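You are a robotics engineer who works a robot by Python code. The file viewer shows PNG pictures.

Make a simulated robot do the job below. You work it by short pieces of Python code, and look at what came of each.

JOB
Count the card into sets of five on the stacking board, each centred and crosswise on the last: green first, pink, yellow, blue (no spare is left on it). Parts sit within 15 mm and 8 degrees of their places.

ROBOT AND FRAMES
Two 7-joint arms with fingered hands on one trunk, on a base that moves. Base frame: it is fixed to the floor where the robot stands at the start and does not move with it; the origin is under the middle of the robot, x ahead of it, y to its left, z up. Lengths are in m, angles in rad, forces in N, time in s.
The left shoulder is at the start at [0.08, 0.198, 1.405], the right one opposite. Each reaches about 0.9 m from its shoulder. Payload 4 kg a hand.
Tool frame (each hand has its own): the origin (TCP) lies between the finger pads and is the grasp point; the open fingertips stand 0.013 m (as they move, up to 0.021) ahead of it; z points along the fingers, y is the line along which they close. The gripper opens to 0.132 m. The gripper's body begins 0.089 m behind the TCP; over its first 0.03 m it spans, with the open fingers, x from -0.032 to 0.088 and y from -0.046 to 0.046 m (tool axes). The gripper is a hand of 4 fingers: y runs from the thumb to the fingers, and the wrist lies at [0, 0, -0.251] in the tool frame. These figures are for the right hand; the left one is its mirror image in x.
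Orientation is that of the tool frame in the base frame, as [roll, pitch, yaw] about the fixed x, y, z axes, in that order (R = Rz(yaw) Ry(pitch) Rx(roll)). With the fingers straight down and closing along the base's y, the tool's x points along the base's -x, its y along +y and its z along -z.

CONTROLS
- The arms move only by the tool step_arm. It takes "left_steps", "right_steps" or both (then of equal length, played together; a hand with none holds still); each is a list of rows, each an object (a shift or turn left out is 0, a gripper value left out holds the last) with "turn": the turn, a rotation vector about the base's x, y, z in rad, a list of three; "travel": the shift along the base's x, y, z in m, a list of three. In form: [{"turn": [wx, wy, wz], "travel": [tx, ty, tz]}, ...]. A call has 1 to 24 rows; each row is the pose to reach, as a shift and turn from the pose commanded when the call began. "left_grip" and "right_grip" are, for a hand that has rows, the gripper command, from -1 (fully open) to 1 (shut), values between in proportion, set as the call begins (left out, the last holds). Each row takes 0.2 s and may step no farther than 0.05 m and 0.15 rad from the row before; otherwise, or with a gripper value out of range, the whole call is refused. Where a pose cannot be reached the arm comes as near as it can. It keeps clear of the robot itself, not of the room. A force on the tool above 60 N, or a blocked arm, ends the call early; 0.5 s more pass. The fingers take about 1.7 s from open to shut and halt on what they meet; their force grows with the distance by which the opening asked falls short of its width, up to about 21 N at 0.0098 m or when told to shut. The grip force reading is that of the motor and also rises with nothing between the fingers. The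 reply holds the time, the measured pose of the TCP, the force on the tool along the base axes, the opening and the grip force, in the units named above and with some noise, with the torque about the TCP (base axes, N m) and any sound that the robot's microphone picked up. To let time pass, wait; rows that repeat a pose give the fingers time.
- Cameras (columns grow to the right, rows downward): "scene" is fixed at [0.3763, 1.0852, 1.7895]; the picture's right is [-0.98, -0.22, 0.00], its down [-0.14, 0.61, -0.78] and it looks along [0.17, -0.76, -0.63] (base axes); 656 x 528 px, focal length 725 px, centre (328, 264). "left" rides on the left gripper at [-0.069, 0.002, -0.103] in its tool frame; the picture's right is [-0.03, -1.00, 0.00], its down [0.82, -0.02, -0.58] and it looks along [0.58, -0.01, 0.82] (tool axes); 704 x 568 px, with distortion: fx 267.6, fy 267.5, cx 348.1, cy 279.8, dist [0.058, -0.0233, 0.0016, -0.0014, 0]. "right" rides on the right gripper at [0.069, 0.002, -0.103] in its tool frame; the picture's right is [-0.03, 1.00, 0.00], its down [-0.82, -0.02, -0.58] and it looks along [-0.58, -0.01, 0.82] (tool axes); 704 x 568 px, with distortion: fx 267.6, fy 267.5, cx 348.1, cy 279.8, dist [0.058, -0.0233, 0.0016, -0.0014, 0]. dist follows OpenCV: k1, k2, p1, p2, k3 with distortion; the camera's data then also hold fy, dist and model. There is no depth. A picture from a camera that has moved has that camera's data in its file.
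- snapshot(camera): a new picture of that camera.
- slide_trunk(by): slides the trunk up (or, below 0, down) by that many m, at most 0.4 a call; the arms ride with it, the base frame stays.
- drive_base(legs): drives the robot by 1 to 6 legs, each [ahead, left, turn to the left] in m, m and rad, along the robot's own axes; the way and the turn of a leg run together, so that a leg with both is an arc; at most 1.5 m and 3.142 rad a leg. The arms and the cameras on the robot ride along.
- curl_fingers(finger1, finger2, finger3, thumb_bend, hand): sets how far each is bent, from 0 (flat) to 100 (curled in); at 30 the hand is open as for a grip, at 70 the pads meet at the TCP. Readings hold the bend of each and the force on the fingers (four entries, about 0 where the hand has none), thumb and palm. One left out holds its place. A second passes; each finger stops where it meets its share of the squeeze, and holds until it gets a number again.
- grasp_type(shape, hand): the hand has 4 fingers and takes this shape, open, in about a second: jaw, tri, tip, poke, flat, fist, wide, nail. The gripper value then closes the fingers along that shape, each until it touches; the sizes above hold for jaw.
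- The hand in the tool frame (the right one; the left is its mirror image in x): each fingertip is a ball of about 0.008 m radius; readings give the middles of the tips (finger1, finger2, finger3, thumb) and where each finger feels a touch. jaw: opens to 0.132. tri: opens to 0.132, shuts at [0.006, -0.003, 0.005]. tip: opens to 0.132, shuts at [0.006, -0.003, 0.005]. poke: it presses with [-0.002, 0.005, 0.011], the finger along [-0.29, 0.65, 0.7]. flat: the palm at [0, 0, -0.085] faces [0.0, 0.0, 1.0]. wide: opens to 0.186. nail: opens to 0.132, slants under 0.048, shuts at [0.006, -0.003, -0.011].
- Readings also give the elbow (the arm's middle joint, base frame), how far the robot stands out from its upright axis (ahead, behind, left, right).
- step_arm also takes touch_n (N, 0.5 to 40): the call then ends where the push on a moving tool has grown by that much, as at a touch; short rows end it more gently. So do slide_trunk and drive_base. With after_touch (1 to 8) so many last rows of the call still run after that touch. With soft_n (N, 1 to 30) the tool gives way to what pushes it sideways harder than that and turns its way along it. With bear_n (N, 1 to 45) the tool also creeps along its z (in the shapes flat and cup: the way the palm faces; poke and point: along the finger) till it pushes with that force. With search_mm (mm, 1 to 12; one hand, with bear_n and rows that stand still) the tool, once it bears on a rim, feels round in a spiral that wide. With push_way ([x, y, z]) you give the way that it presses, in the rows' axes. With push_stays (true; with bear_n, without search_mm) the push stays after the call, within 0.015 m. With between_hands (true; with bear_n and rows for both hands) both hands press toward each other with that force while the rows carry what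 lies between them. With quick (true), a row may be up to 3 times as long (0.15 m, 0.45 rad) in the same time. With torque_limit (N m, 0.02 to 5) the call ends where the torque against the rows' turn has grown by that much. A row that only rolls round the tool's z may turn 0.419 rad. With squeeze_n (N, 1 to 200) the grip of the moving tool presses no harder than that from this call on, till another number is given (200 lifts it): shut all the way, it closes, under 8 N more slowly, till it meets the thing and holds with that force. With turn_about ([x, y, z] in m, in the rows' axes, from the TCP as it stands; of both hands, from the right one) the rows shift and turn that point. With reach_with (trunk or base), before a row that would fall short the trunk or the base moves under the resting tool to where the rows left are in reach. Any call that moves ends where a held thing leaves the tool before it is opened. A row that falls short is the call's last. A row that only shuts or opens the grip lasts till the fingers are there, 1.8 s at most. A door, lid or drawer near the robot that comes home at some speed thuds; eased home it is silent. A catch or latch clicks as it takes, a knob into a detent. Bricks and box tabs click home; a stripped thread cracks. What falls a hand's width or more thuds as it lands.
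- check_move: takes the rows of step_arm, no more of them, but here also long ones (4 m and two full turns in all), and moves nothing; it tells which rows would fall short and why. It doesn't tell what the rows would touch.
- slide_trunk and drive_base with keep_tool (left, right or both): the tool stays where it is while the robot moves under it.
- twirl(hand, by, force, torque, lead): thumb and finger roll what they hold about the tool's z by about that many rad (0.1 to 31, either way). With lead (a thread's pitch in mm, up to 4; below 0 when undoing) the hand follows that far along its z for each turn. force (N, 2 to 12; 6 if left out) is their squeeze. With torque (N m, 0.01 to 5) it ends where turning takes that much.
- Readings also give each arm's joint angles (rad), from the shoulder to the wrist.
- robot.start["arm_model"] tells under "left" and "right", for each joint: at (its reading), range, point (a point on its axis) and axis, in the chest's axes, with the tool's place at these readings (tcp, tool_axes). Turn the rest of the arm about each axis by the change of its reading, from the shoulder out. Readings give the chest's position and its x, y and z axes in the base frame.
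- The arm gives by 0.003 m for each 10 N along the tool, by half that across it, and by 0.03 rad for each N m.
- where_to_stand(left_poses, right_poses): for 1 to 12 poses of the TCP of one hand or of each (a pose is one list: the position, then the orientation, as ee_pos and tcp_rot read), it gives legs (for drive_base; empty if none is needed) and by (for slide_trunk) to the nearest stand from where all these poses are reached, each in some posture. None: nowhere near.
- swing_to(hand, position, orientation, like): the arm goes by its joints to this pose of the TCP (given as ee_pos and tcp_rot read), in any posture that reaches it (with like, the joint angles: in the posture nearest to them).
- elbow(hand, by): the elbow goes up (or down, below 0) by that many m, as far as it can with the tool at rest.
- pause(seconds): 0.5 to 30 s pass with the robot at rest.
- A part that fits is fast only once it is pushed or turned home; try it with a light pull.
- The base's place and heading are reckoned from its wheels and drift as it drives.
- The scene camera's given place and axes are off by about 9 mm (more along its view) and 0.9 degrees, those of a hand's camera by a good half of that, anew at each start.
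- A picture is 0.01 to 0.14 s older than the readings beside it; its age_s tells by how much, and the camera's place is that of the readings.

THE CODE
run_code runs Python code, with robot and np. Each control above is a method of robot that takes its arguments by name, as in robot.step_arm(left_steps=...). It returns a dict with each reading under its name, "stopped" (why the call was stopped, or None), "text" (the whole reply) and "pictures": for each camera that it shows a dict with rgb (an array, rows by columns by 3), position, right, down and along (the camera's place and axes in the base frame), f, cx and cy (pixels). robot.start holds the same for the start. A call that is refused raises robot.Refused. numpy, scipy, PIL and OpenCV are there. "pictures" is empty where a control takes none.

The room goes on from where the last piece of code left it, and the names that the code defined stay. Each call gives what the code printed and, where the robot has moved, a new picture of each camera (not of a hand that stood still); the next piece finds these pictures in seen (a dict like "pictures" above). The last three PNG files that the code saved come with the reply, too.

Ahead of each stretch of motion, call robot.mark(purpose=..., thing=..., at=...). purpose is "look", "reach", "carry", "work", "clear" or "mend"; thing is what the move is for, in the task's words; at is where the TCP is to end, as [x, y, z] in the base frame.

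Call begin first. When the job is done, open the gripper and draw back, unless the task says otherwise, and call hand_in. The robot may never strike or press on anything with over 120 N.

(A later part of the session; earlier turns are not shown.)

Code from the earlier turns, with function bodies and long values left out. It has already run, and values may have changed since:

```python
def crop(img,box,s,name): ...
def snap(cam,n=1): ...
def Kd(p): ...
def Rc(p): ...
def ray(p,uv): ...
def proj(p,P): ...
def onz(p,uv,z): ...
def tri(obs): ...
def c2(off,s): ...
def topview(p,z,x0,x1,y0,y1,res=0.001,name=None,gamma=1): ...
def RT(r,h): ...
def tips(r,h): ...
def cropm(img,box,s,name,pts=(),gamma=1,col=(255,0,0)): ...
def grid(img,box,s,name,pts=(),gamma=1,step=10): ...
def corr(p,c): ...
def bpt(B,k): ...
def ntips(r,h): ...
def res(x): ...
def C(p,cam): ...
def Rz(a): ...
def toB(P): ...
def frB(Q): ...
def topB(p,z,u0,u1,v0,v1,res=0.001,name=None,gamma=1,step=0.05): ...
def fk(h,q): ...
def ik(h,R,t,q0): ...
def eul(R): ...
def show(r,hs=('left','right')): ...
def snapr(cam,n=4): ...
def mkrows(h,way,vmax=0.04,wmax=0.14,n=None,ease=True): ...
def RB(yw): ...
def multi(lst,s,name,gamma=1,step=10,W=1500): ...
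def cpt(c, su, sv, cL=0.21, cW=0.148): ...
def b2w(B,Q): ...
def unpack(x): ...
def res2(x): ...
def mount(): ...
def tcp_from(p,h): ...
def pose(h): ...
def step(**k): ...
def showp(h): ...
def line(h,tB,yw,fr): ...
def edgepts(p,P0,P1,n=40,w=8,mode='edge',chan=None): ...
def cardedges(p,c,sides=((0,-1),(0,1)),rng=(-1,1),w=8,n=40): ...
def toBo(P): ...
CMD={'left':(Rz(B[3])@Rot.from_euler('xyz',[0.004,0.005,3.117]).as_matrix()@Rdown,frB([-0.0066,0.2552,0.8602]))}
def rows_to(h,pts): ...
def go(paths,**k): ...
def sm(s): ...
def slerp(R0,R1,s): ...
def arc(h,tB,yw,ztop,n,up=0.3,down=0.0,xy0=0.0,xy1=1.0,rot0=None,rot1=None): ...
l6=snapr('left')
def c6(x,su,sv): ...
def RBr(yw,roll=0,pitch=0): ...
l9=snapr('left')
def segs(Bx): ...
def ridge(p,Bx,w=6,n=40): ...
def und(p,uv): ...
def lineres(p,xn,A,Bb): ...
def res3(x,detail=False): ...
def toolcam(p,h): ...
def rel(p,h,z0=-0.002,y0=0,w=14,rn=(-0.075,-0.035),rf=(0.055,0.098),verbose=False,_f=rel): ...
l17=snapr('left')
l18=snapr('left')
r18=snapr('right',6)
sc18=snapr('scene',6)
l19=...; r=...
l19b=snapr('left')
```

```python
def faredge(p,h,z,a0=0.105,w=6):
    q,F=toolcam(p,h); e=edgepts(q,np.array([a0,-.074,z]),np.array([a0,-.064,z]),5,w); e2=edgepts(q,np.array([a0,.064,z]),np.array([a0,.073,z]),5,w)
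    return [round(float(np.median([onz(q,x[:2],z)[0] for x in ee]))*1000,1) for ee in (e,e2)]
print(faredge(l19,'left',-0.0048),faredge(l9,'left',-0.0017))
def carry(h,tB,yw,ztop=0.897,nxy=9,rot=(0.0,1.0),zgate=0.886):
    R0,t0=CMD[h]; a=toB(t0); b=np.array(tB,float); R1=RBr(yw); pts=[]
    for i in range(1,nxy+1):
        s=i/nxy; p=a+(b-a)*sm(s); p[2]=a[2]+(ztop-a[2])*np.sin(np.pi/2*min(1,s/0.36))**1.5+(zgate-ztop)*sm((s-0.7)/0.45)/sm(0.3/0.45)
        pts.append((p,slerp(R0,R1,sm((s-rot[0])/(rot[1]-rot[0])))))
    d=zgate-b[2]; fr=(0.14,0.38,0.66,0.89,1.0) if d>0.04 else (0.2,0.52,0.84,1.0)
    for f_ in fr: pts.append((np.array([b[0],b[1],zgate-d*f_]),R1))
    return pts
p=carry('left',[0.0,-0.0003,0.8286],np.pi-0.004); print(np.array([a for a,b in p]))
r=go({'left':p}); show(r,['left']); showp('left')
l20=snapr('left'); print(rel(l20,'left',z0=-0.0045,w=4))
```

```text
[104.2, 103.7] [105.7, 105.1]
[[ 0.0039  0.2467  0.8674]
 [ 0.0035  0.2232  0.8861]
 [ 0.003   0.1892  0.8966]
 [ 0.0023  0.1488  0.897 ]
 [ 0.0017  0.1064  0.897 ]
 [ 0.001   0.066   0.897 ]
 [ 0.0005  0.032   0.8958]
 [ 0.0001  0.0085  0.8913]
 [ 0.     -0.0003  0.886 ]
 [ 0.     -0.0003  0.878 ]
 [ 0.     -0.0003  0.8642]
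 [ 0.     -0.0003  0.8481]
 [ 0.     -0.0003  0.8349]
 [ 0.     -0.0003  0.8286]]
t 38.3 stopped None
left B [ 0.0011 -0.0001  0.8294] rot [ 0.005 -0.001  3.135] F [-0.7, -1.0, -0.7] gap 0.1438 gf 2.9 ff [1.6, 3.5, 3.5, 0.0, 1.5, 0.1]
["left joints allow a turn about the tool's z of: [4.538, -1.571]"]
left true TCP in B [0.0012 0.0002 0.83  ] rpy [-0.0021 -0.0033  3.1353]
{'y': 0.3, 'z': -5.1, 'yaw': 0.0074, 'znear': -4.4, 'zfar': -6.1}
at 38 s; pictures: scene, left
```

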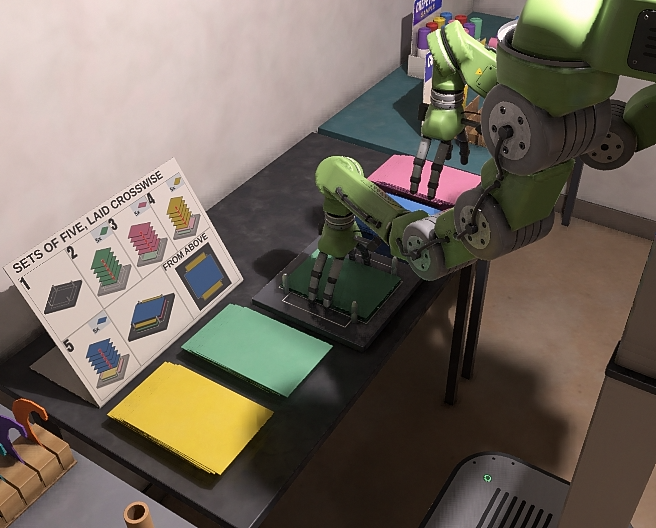

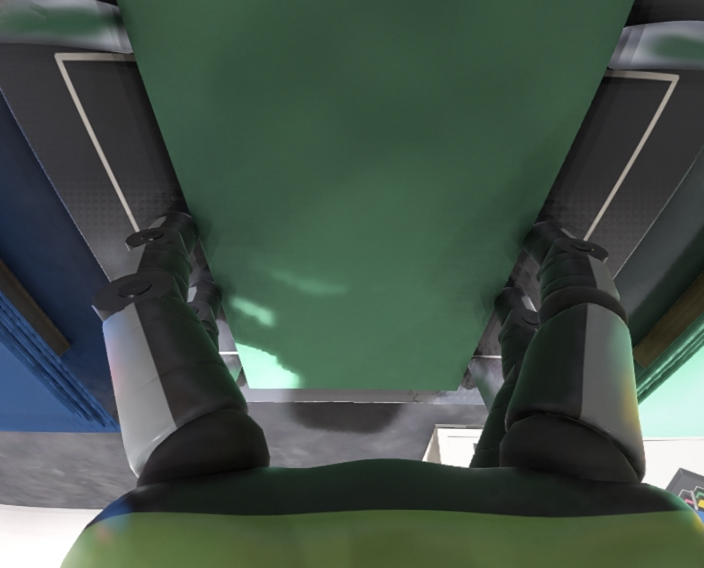

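```python
def back(h,tB,yw,ztop=0.868,nxy=8,rot=(0.0,1.0),hold=1,xy0=0.0):
    R0,t0=CMD[h]; a=toB(t0); b=np.array(tB,float); R1=RBr(yw); pts=[(a,R0)]*hold
    pts.append((a+[0,0,0.008],R0)); a=a+[0,0,0.008]; zg=b[2]+0.016
    for i in range(1,nxy+1):
        s=i/nxy; p=a+(b-a)*sm((s-xy0)/(1-xy0)); p[2]=a[2]+(ztop-a[2])*np.sin(np.pi/2*min(1,s/0.33))+(zg-ztop)*sm((s-0.7)/0.45)/sm(0.3/0.45)
        pts.append((p,slerp(R0,R1,sm((s-rot[0])/(rot[1]-rot[0])))))
    for dz in (0.006,0.0): pts.append((b+[0,0,dz],R1))
    return pts
def release(h,thing,g=-0.72):
    robot.mark(purpose='clear',thing=thing,at=[float(a) for a in CMD[h][1]])
    return step(**{h+'_steps':[{'travel':[0,0,0]}],h+'_grip':g})
r20=snapr('right',4)
r=release('left','green card'); show(r,['left'])
l21=snapr('left'); r21=snapr('right',4); sc21=snapr('scene',6)
print('pile corner',toBo(onz(C(sc21,'scene'),(286.5,397),0.838)))
tB=[0.0115,0.2558,0.8394]
robot.mark(purpose='reach',thing='green card',at=[float(a) for a in frB(tB)])
r=go({'left':back('left',tB,np.pi-0.003,hold=0)}); show(r,['left']); showp('left')
l22=snapr('left'); z=rel(l22,'left',z0=-0.0025,w=8,verbose=True); print(z,faredge(l22,'left',z['z']/1000))
r22=snapr('right',4); grid(r22['rgb'],(340,120,620,350),5,'a.png',(),0.7,20);
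```

```text
t 39.5 stopped None
left B [ 0.0007 -0.0004  0.8297] rot [ 0.003 -0.001  3.135] F [-0.1, -0.2, -0.3] gap 0.1602 gf 0.1 ff [0.1, 0.0, 0.0, 0.0, 0.0, 0.0]
["left joints allow a turn about the tool's z of: [4.538, -1.571]"]
pile corner [-0.093   0.3309  0.838 ]
t 42.2 stopped None
left B [0.0125 0.2543 0.8392] rot [0.005 0.001 3.135] F [-0.1, -0.6, 0.3] gap 0.1605 gf 0.1 ff [0.1, 0.0, 0.1, 0.0, 0.0, 0.0]
["left joints allow a turn about the tool's z of: [3.84, -2.269]"]
left true TCP in B [0.0132 0.2547 0.839 ] rpy [ 0.0001 -0.0034  3.1325]
{-1: [[-73.6, -73.5, -73.5, -73.4, -73.3, -73.2, -73.2, -73.1, -72.9, -72.9, -72.8, -72.8], [-73.0, -73.0, -73.0, -73.1, -73.2, -73.2, -73.1, -73.1, -73.1, -73.2, -73.2, -73.3]], 1: [[74.6, 74.6, 74.6, 74.6, 74.6, 74.7, 74.7, 74.6, 74.7, 74.7, 74.7, 74.7], [74.9, 75.0, 74.9, 75.1, 74.9, 75.0, 75.0, 75.1, 75.2, 75.3, 75.3, 75.6]]}
{'y': 0.8, 'z': -2.1, 'yaw': 0.0017, 'znear': -2.2, 'zfar': -2.0} [104.7, 107.2]
at 42 s; pictures: scene, left, a.png
```

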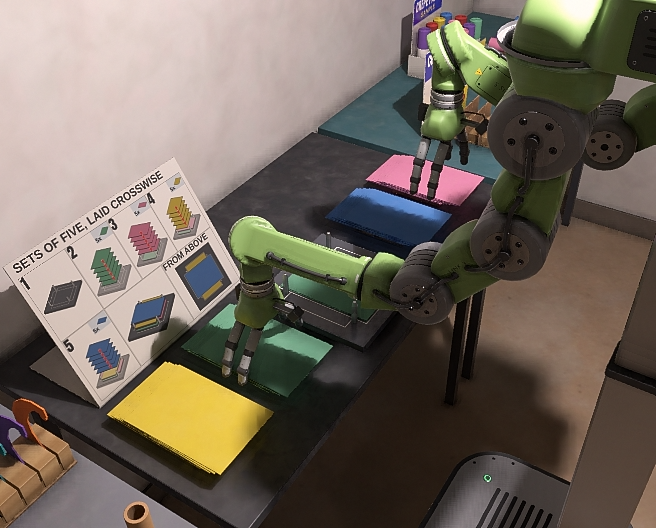

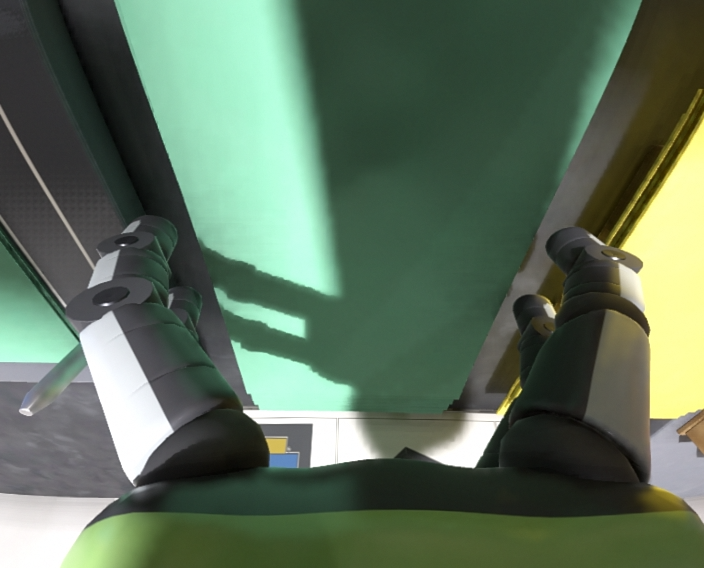

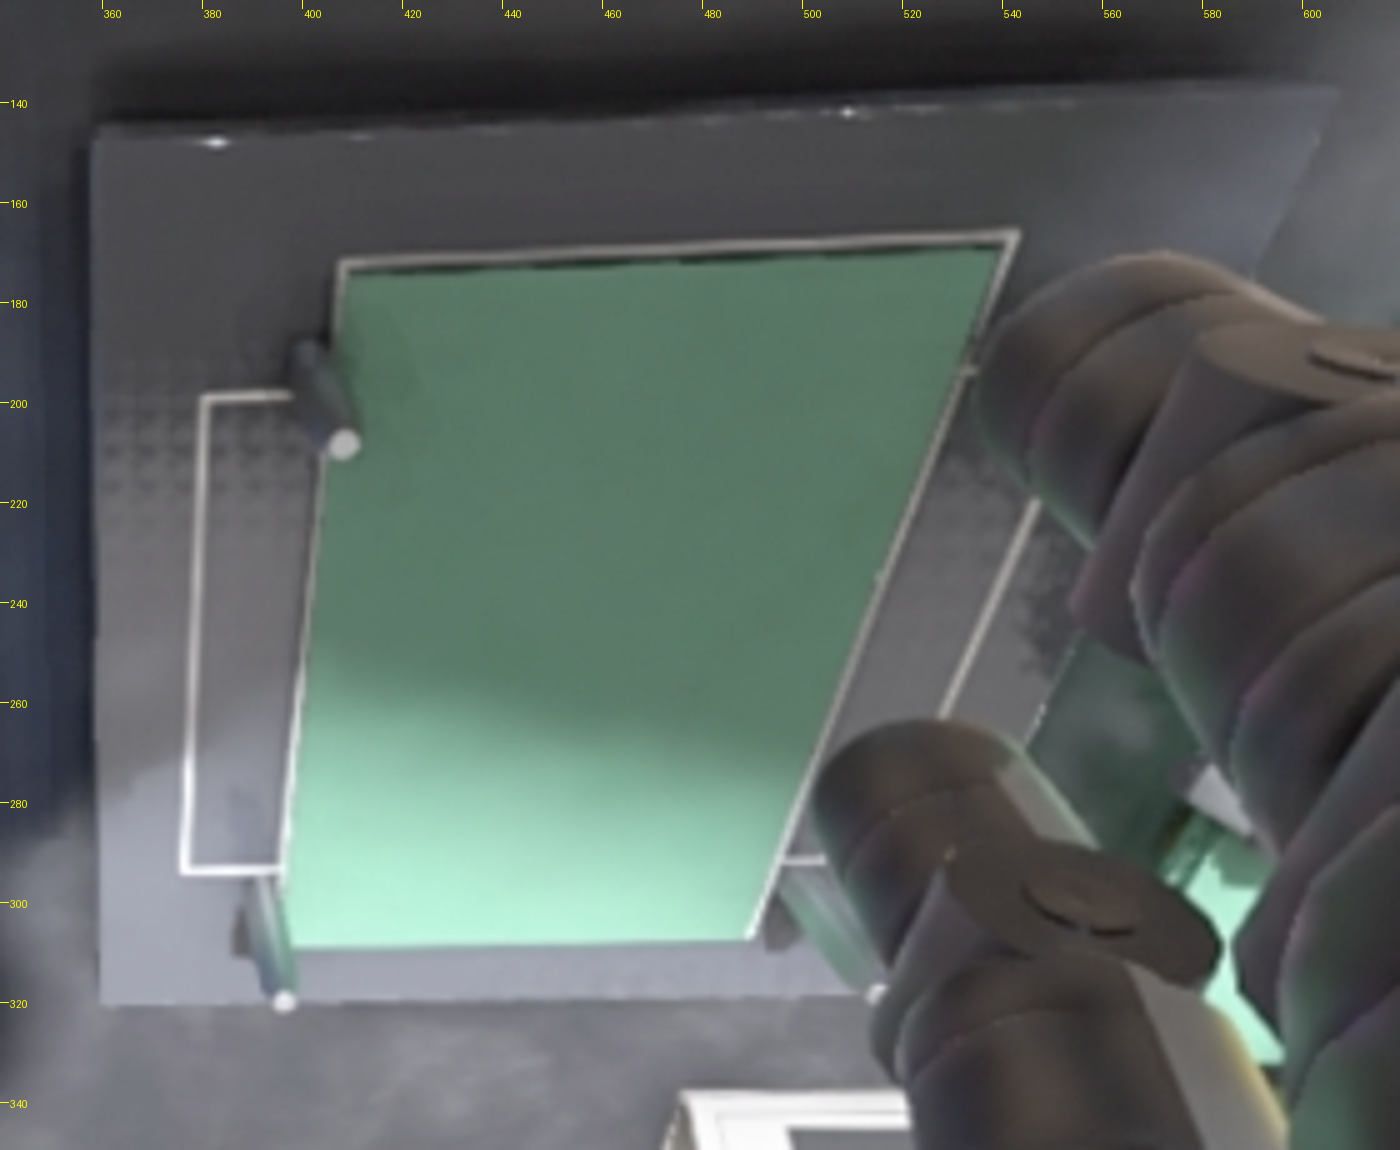

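```python
def griplift(h,thing,dz=0.0,dy=0.0,sq=3,lift=(0.002,0.006,0.012),to=None):
    R0,t0=CMD[h]; a=toB(t0)+[0,dy,dz]
    r=go({h:[(a,R0)]},**{h+'_grip':-0.5},squeeze_n=sq); ff=np.array(r[h+'_finger forces'])[[0,1,2,4]]; print('closed: gap',r[h+'_finger_gap'],'ff',ff,'F',r[h+'_contact_force'],r['stopped'])
    p0=snapr(h,3); print(rel(p0,h,z0=-0.0035,w=6))
    if ff.min()<0.3: print('weak contact'); return p0,None
    robot.mark(purpose='carry',thing=thing,at=[float(x) for x in frB(to if to is not None else [0,0,0.83])])
    r=go({h:[(a+[0,0,z],R0) for z in lift]}); ff=np.array(r[h+'_finger forces'])[[0,1,2,4]]; print('lifted: gap',r[h+'_finger_gap'],'ff',ff,r['stopped'])
    p1=snapr(h,3); z=rel(p1,h,z0=-0.0045,w=5); print(z,faredge(p1,h,z['z']/1000)); return p0,p1
sA=snapr('scene',6); rA=snapr('right',6)
p0,p1=griplift('left','green card',dz=0.0004)
sB=snapr('scene',6); rB=snapr('right',6)
multi([(rA['rgb'],(610,140,704,220)),(rB['rgb'],(610,140,704,220)),(sA['rgb'],(230,355,320,410)),(sB['rgb'],(230,355,320,410))],8,'a.png',0.7,W=1520)
multi([(p0['rgb'],(220,370,490,430)),(p1['rgb'],(220,370,490,430))],5,'b.png')
```

```text
closed: gap 0.1465 ff [1.6 1.7 1.9 2. ] F [0.8, 0.3, 1.7] None
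{'y': 0.6, 'z': -1.9, 'yaw': 0.0018, 'znear': -2.1, 'zfar': -1.7}
lifted: gap 0.1465 ff [1.5 1.8 1.7 1.6] None
{'y': 0.0, 'z': -2.5, 'yaw': 0.0015, 'znear': -2.2, 'zfar': -2.9} [109.3, 102.9]
at 44 s; pictures: scene, left, a.png, b.png
```

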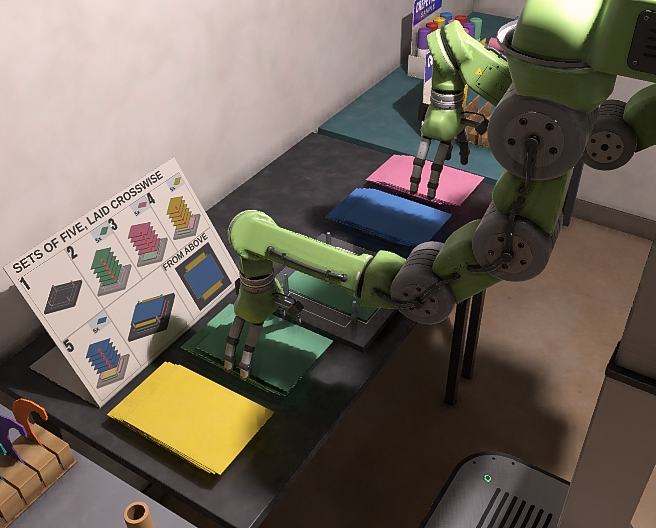

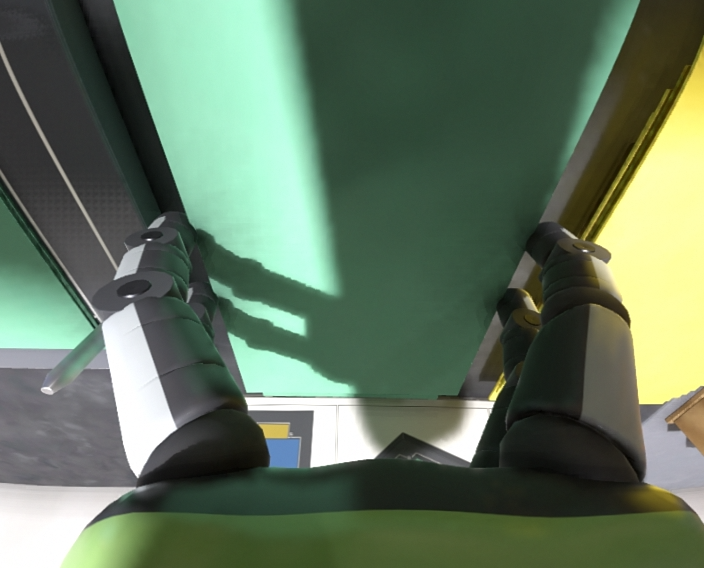

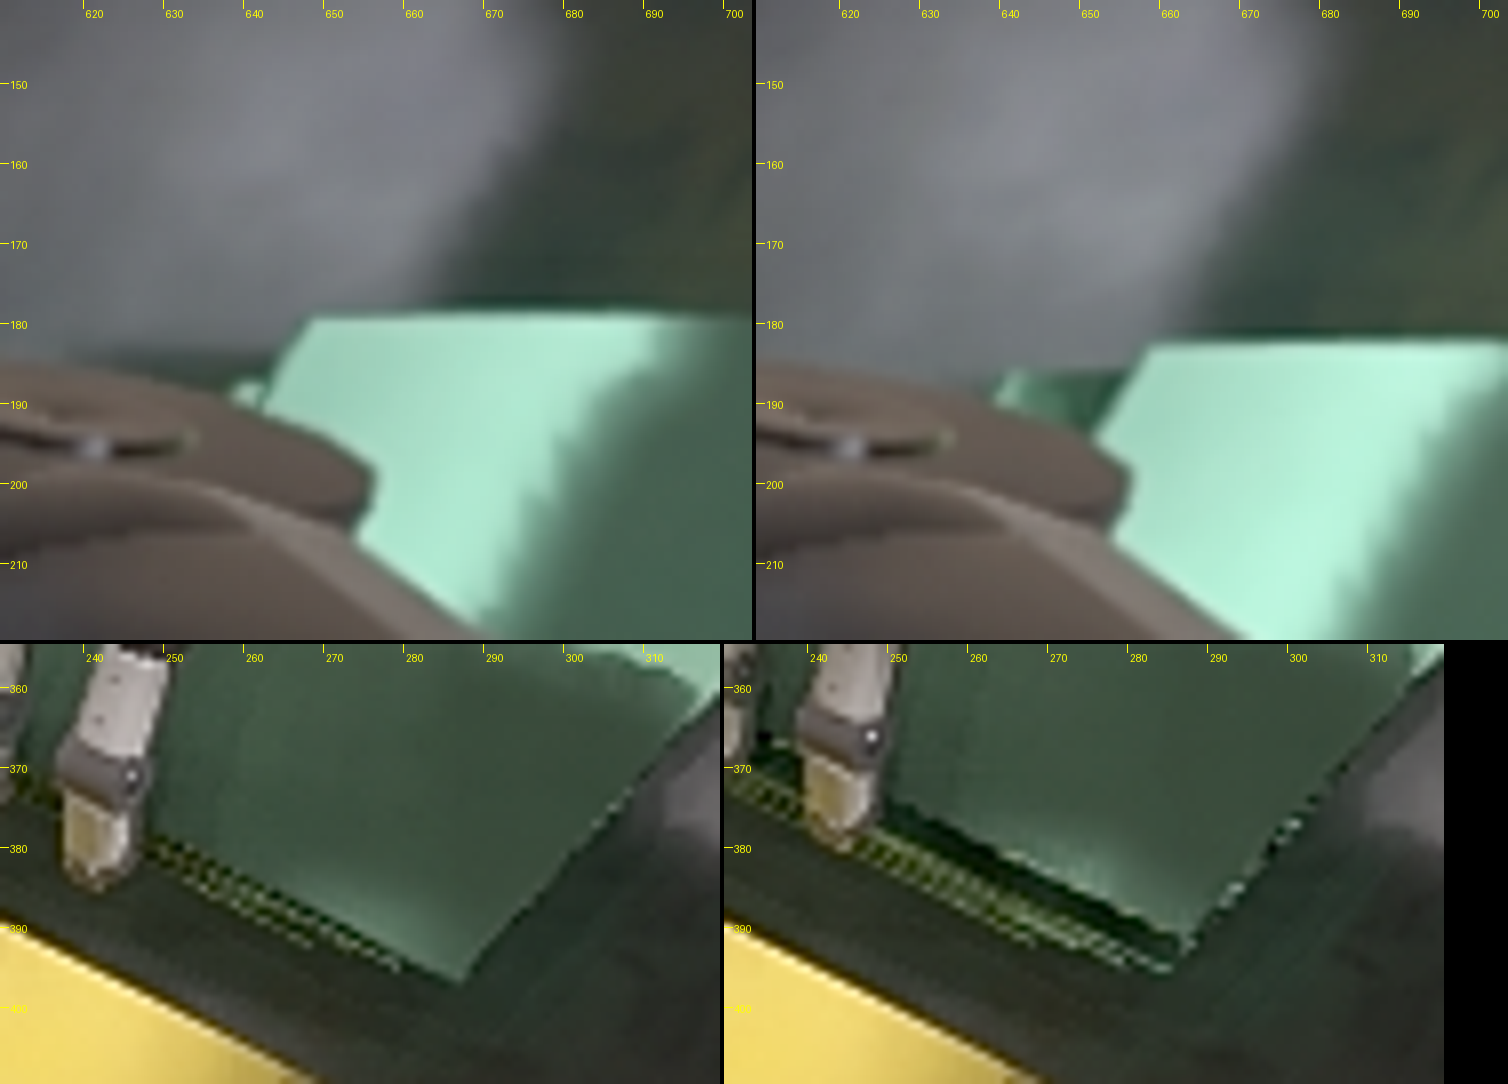

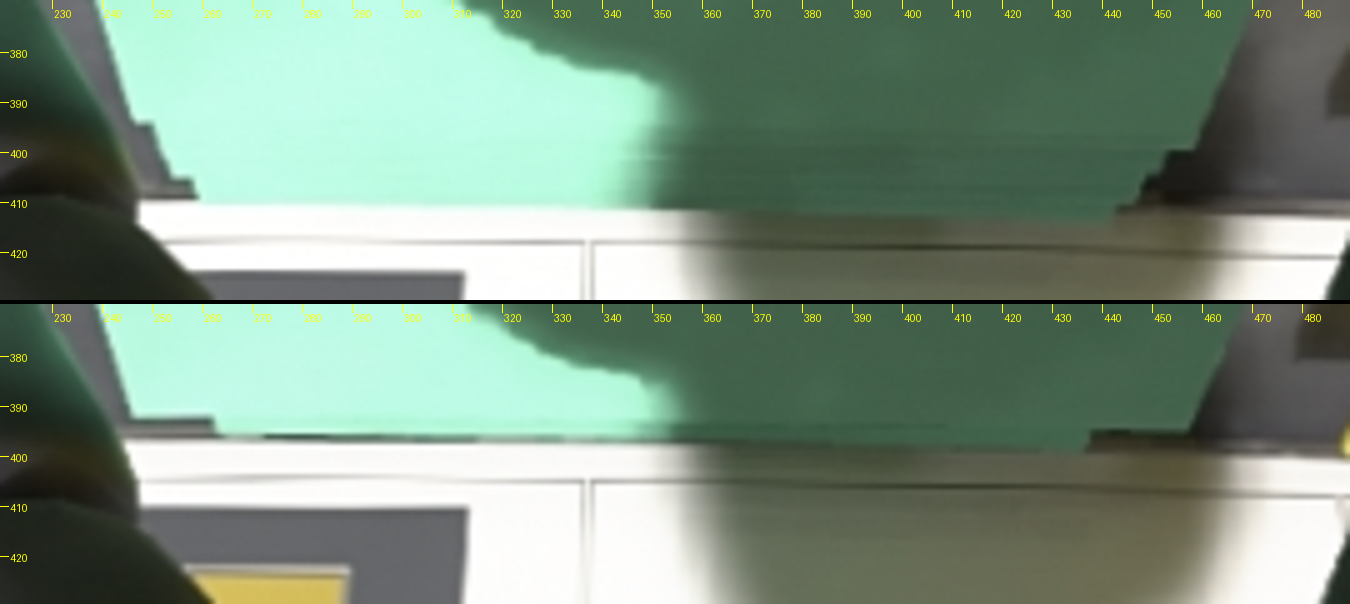

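```python
def place(h,thing,tB,yw,zexp,**k):
    r=go({h:carry(h,tB,yw,**k)}); ff=np.array(r[h+'_finger forces'])[[0,1,2,4]]; print('at board: gap',r[h+'_finger_gap'],'ff',ff,'F',r[h+'_contact_force'],r['stopped']); showp(h)
    p=snapr(h,3); z=rel(p,h,z0=zexp,w=4); print(z)
    ok=r['stopped'] is None and ff.min()>0.3 and abs(z['znear']-z['zfar'])<5
    if ok: release(h,thing)
    else: print('NOT released')
    return ok,p
def nextcard(h,thing,tB,yw,**k):
    robot.mark(purpose='reach',thing=thing,at=[float(a) for a in frB(tB)])
    r=go({h:back(h,tB,yw,hold=0,**k)}); print(r['stopped']); showp(h)
    p=snapr(h,3); z=rel(p,h,z0=-0.0025,w=8,verbose=True); print(z,faredge(p,h,z['z']/1000)); return p
print('card4 corner',toBo(onz(C(sB,'scene'),(285,395.5),0.8363)),toB(onz(C(rB,'right'),(641,186),0.8363)))
ok,pp=place('left','green card',[0.001,0.0,0.8276],np.pi-0.002,-0.0027)
if ok:
    pg=nextcard('left','green card',[0.0185,0.2562,0.8381],np.pi+0.0)
    rr=snapr('right',4); grid(rr['rgb'],(340,120,620,350),4,'a.png',(),0.7,20); grid(pg['rgb'],(220,370,490,430),5,'b.png')
```

```text
card4 corner [-0.0879  0.3283  0.8363] [-0.0872  0.1773  0.8363]
at board: gap 0.1453 ff [1.3 2.2 1.4 1.9] F [-0.3, 0.2, -0.6] None
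left true TCP in B [ 0.0015 -0.0019  0.8281] rpy [-0.0023 -0.0042  3.1332]
{'y': -0.3, 'z': -3.0, 'yaw': 0.0046, 'znear': -3.8, 'zfar': -1.8}
None
left true TCP in B [0.0199 0.2563 0.838 ] rpy [-0.0039 -0.0008 -3.1406]
{-1: [[-74.9, -74.9, -74.9, -74.9, -74.9, -74.9, -74.8, -74.8, -74.8, -74.7, -74.7, -74.7], [-74.2, -74.1, -74.1, -74.2, -74.3, -74.3, -74.4, -74.4, -74.4, -74.5, -74.6, -74.6]], 1: [[72.6, 72.7, 72.7, 72.7, 72.8, 72.7, 72.8, 72.9, 72.9, 73.0, 72.9, 72.9], [73.8, 74.1, 73.8, 73.9, 73.8, 74.0, 78.3, 73.9, 74.1, 74.2, 74.2, 74.3]]}
{'y': -0.7, 'z': -2.7, 'yaw': 0.0064, 'znear': -2.9, 'zfar': -2.4} [107.8, 103.3]
at 52 s; pictures: scene, left, a.png, b.png
```

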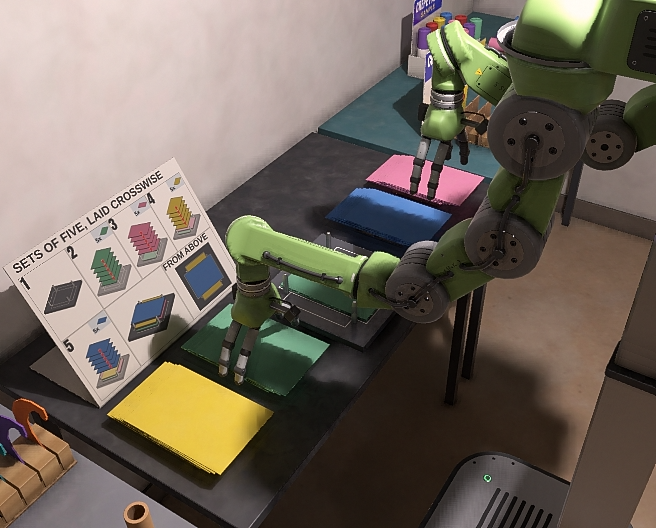

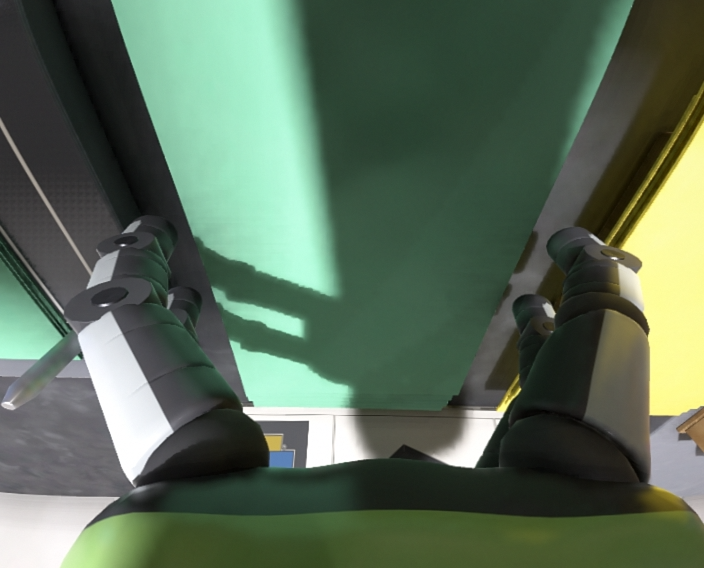

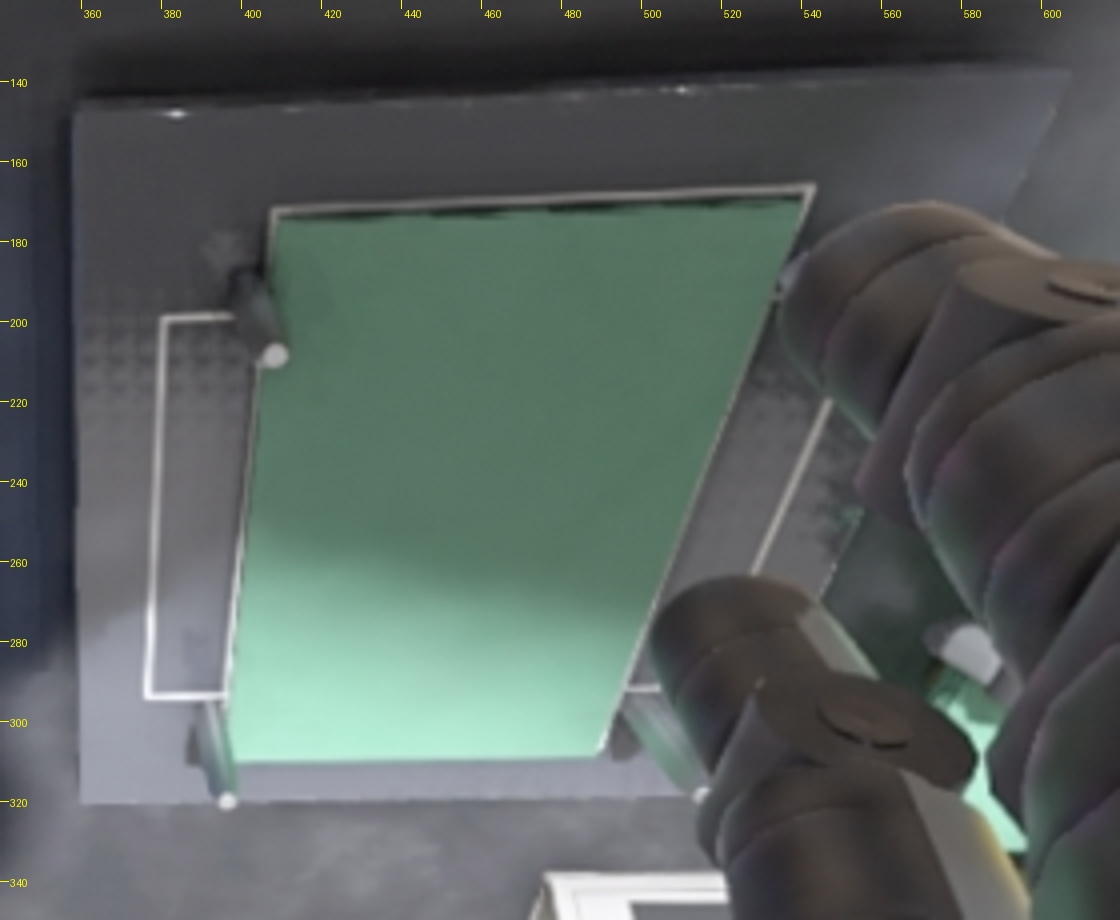

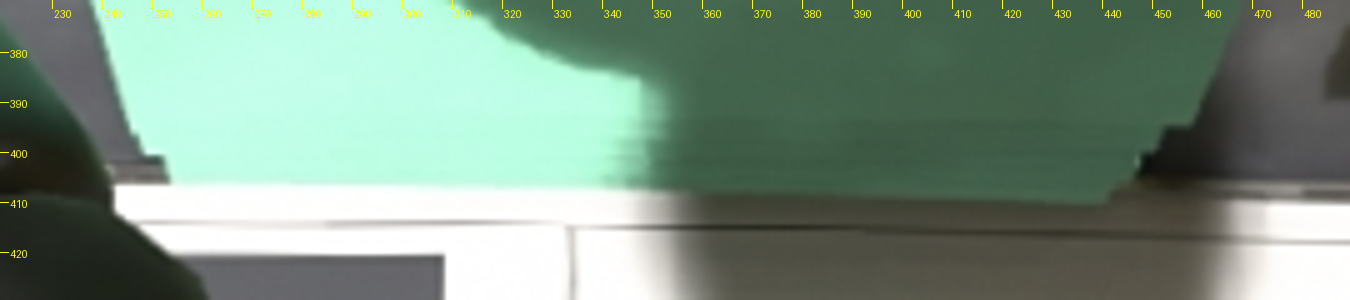

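```python
sA=snapr('scene',6); rA=snapr('right',6)
p0,p1=griplift('left','green card')
sB=snapr('scene',6); rB=snapr('right',6)
multi([(rA['rgb'],(610,140,704,220)),(rB['rgb'],(610,140,704,220)),(sA['rgb'],(230,355,320,410)),(sB['rgb'],(230,355,320,410))],8,'a.png',0.7,W=1520)
multi([(p0['rgb'],(220,370,490,430)),(p1['rgb'],(220,370,490,430))],5,'b.png')
```

```text
closed: gap 0.1464 ff [2.4 3.3 3.6 1. ] F [0.1, -1.4, 1.4] None
{'y': -0.1, 'z': -3.4, 'yaw': 0.0054, 'znear': -3.5, 'zfar': -3.3}
lifted: gap 0.1444 ff [2.5 2.7 3.8 1.2] None
{'y': 1.0, 'z': -4.7, 'yaw': 0.0024, 'znear': -4.1, 'zfar': -5.4} [109.1, 102.1]
at 54 s; pictures: scene, left, a.png, b.png
```

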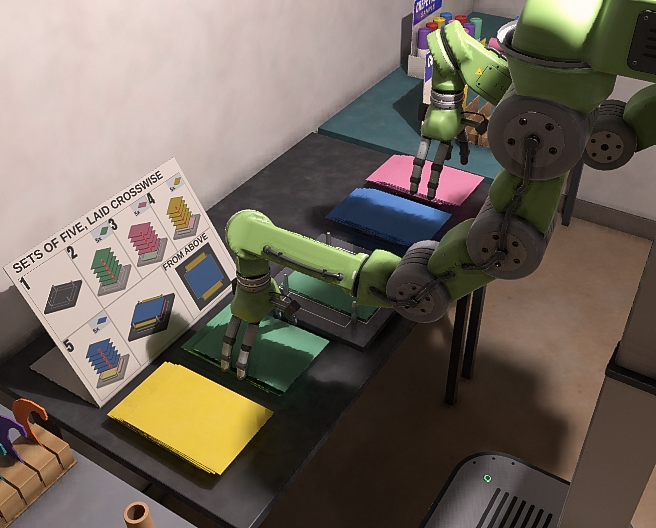

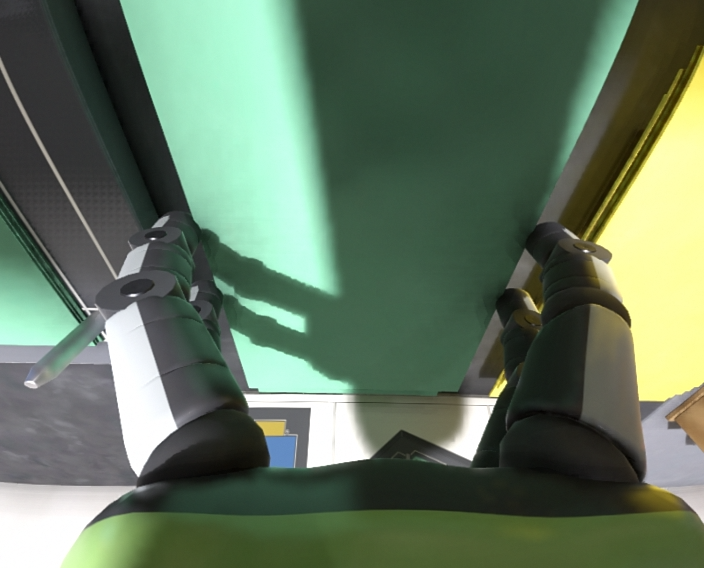

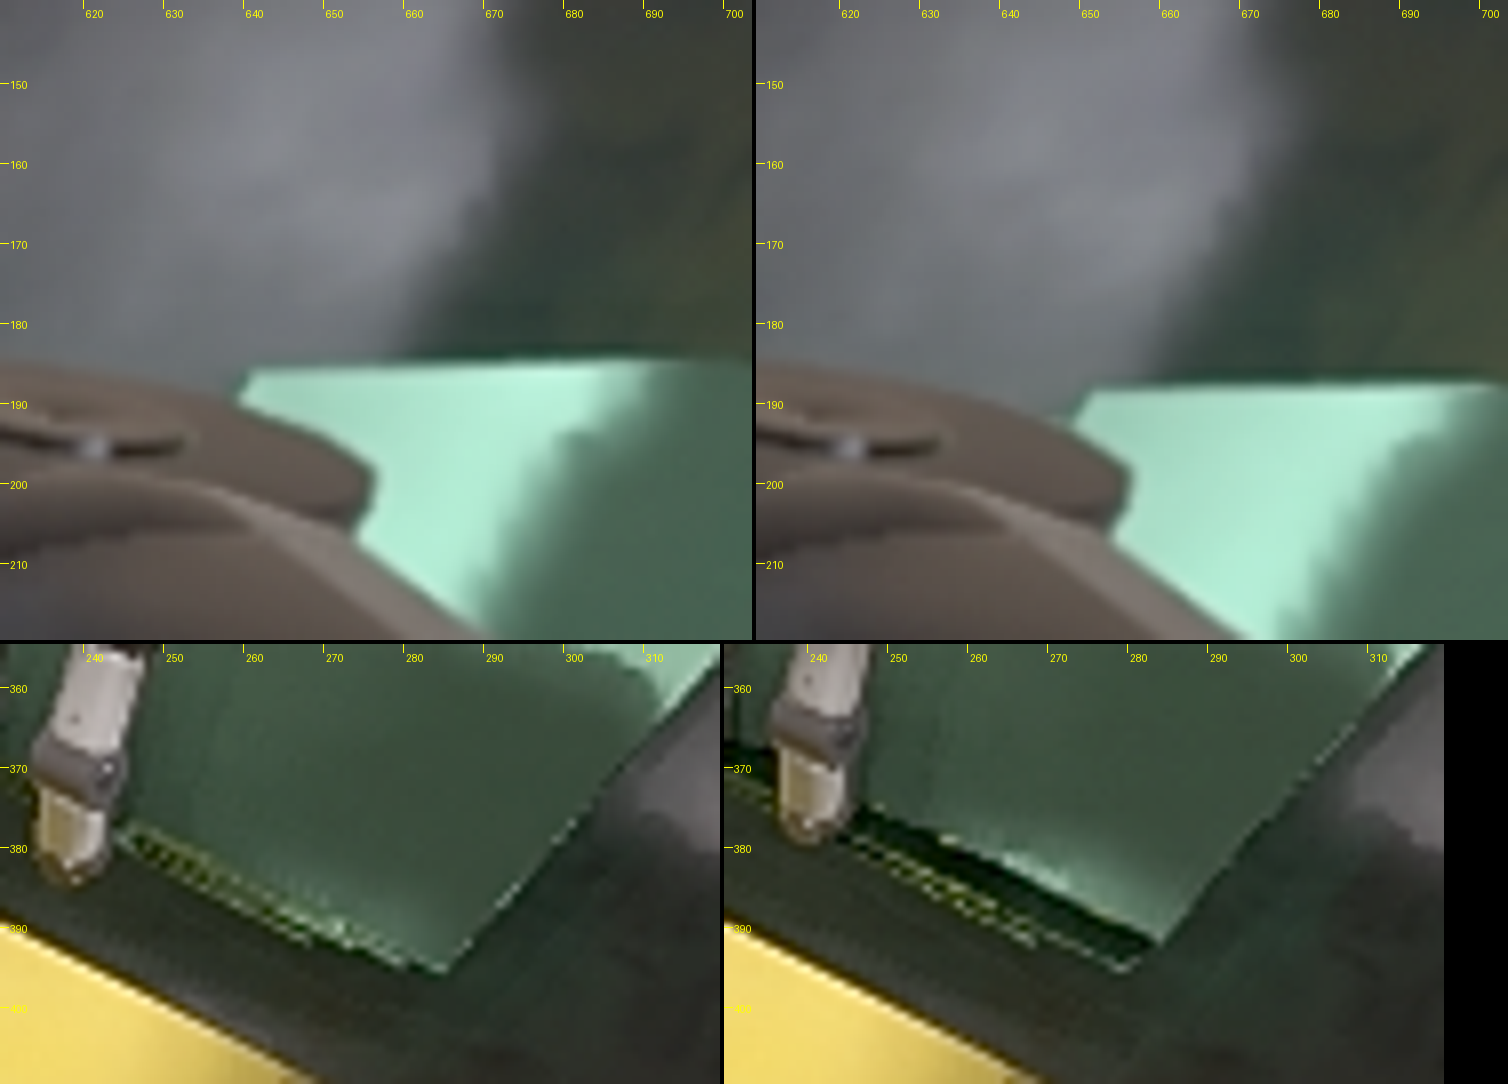

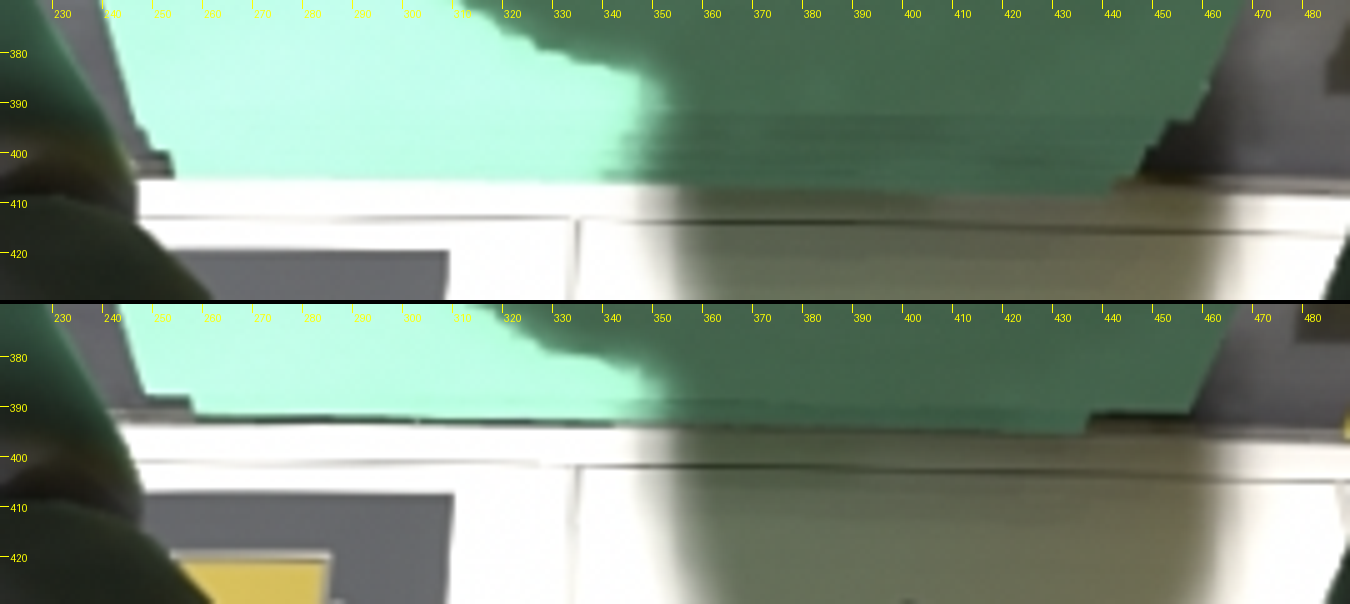

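```python
print('card5 corner',toBo(onz(C(sB,'scene'),(279.8,395.2),0.8345)))
ok,pp=place('left','green card',[0.0012,0.0,0.8295],np.pi-0.002,-0.0047)
if ok:
    pg=nextcard('left','green card',[0.026,0.2558,0.8360],np.pi+0.0)
    rr=snapr('right',4); grid(rr['rgb'],(340,120,620,350),4,'a.png',(),0.7,20); grid(pg['rgb'],(220,370,490,430),5,'b.png')
```

```text
card5 corner [-0.0787  0.3314  0.8345]
at board: gap 0.1425 ff [2.6 2.7 3.1 1.2] F [-0.2, -0.1, -0.7] None
left true TCP in B [ 0.002  -0.0005  0.8302] rpy [-0.0064 -0.0014  3.1413]
{'y': 0.1, 'z': -5.6, 'yaw': 0.0005, 'znear': -5.2, 'zfar': -6.3}
None
left true TCP in B [0.0266 0.2562 0.8346] rpy [-0.0038 -0.001  -3.1401]
{-1: [[-72.9, -72.9, -72.9, -72.9, -72.9, -72.9, -72.9, -72.9, -72.9, -72.9, -72.9, -72.9], [-73.6, -73.6, -73.6, -73.7, -73.8, -73.9, -73.8, -73.9, -73.9, -74.0, -74.0, -74.1]], 1: [[75.1, 75.1, 75.1, 75.1, 75.0, 75.0, 75.0, 75.0, 73.1, 75.2, 74.9, 74.9], [74.5, 74.4, 74.5, 74.0, 74.1, 74.2, 78.5, 74.0, 74.2, 74.1, 74.1, 74.2]]}
{'y': 0.7, 'z': -2.9, 'yaw': -0.0069, 'znear': -2.9, 'zfar': -2.8} [104.9, 106.0]
at 61 s; pictures: scene, left, a.png, b.png
```

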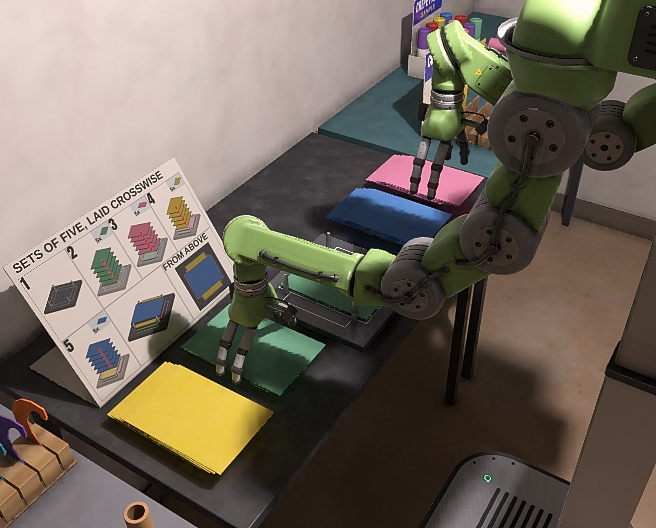

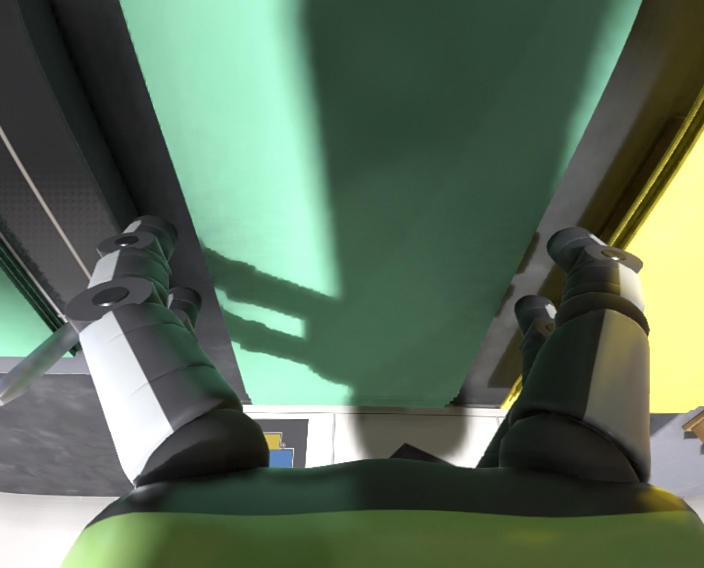

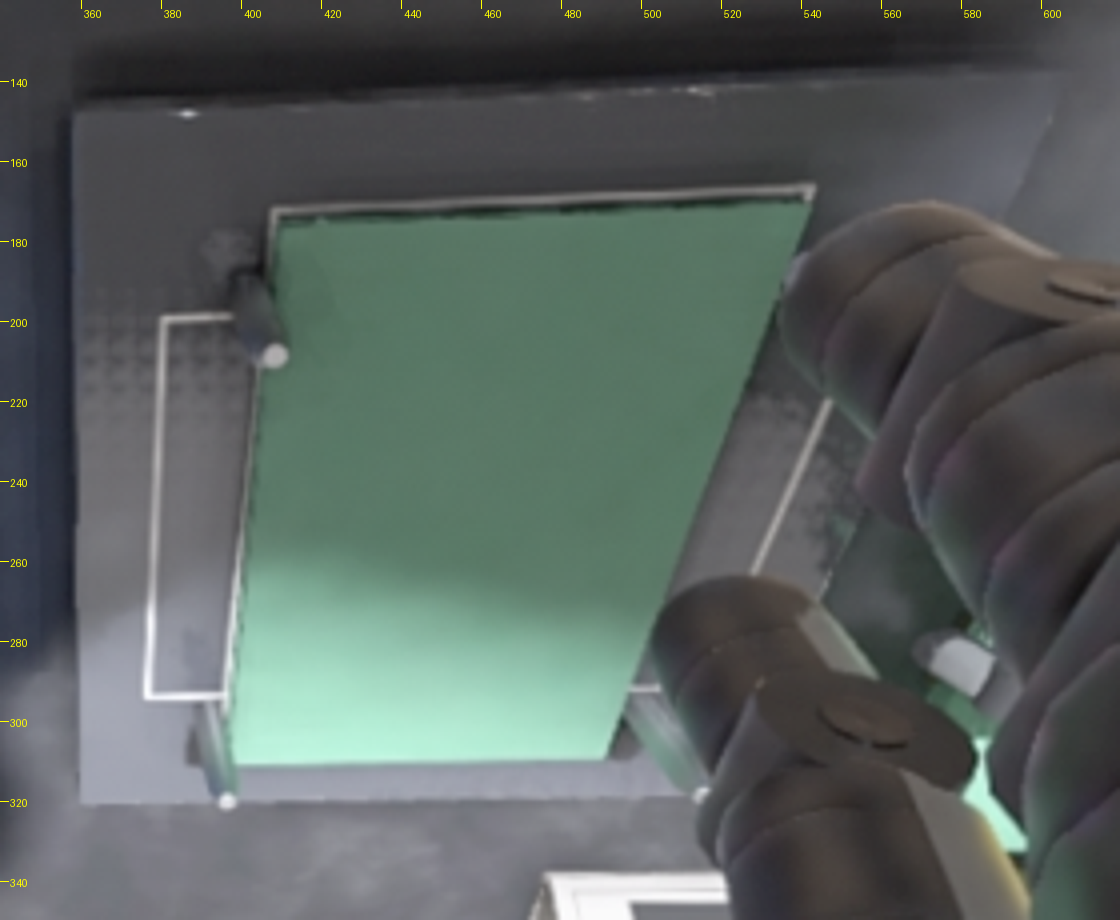

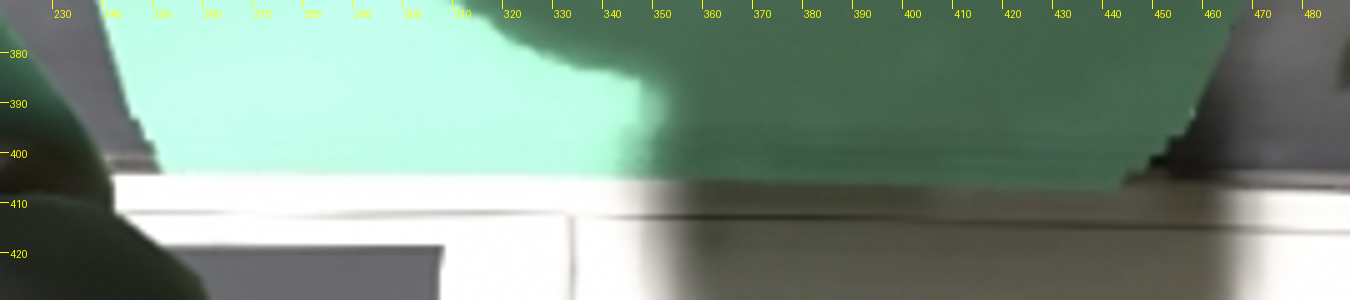

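```python
sA=snapr('scene',6)
p0,p1=griplift('left','green card',dz=-0.0008)
sB=snapr('scene',6)
multi([(sA['rgb'],(230,355,320,410)),(sB['rgb'],(230,355,320,410))],8,'a.png',0.7,W=1520)
multi([(p0['rgb'],(220,370,490,430)),(p1['rgb'],(220,370,490,430))],5,'b.png')
```

```text
closed: gap 0.1462 ff [2.2 2.1 3.  1.3] F [-0.9, 0.6, 1.4] None
{'y': -0.1, 'z': -2.4, 'yaw': -0.0049, 'znear': -2.4, 'zfar': -2.4}
lifted: gap 0.1465 ff [2.1 2.1 2.3 1.7] None
{'y': -0.4, 'z': -3.2, 'yaw': -0.005, 'znear': -2.6, 'zfar': -4.1} [103.7, 111.1]
at 63 s; pictures: scene, left, a.png, b.png
```

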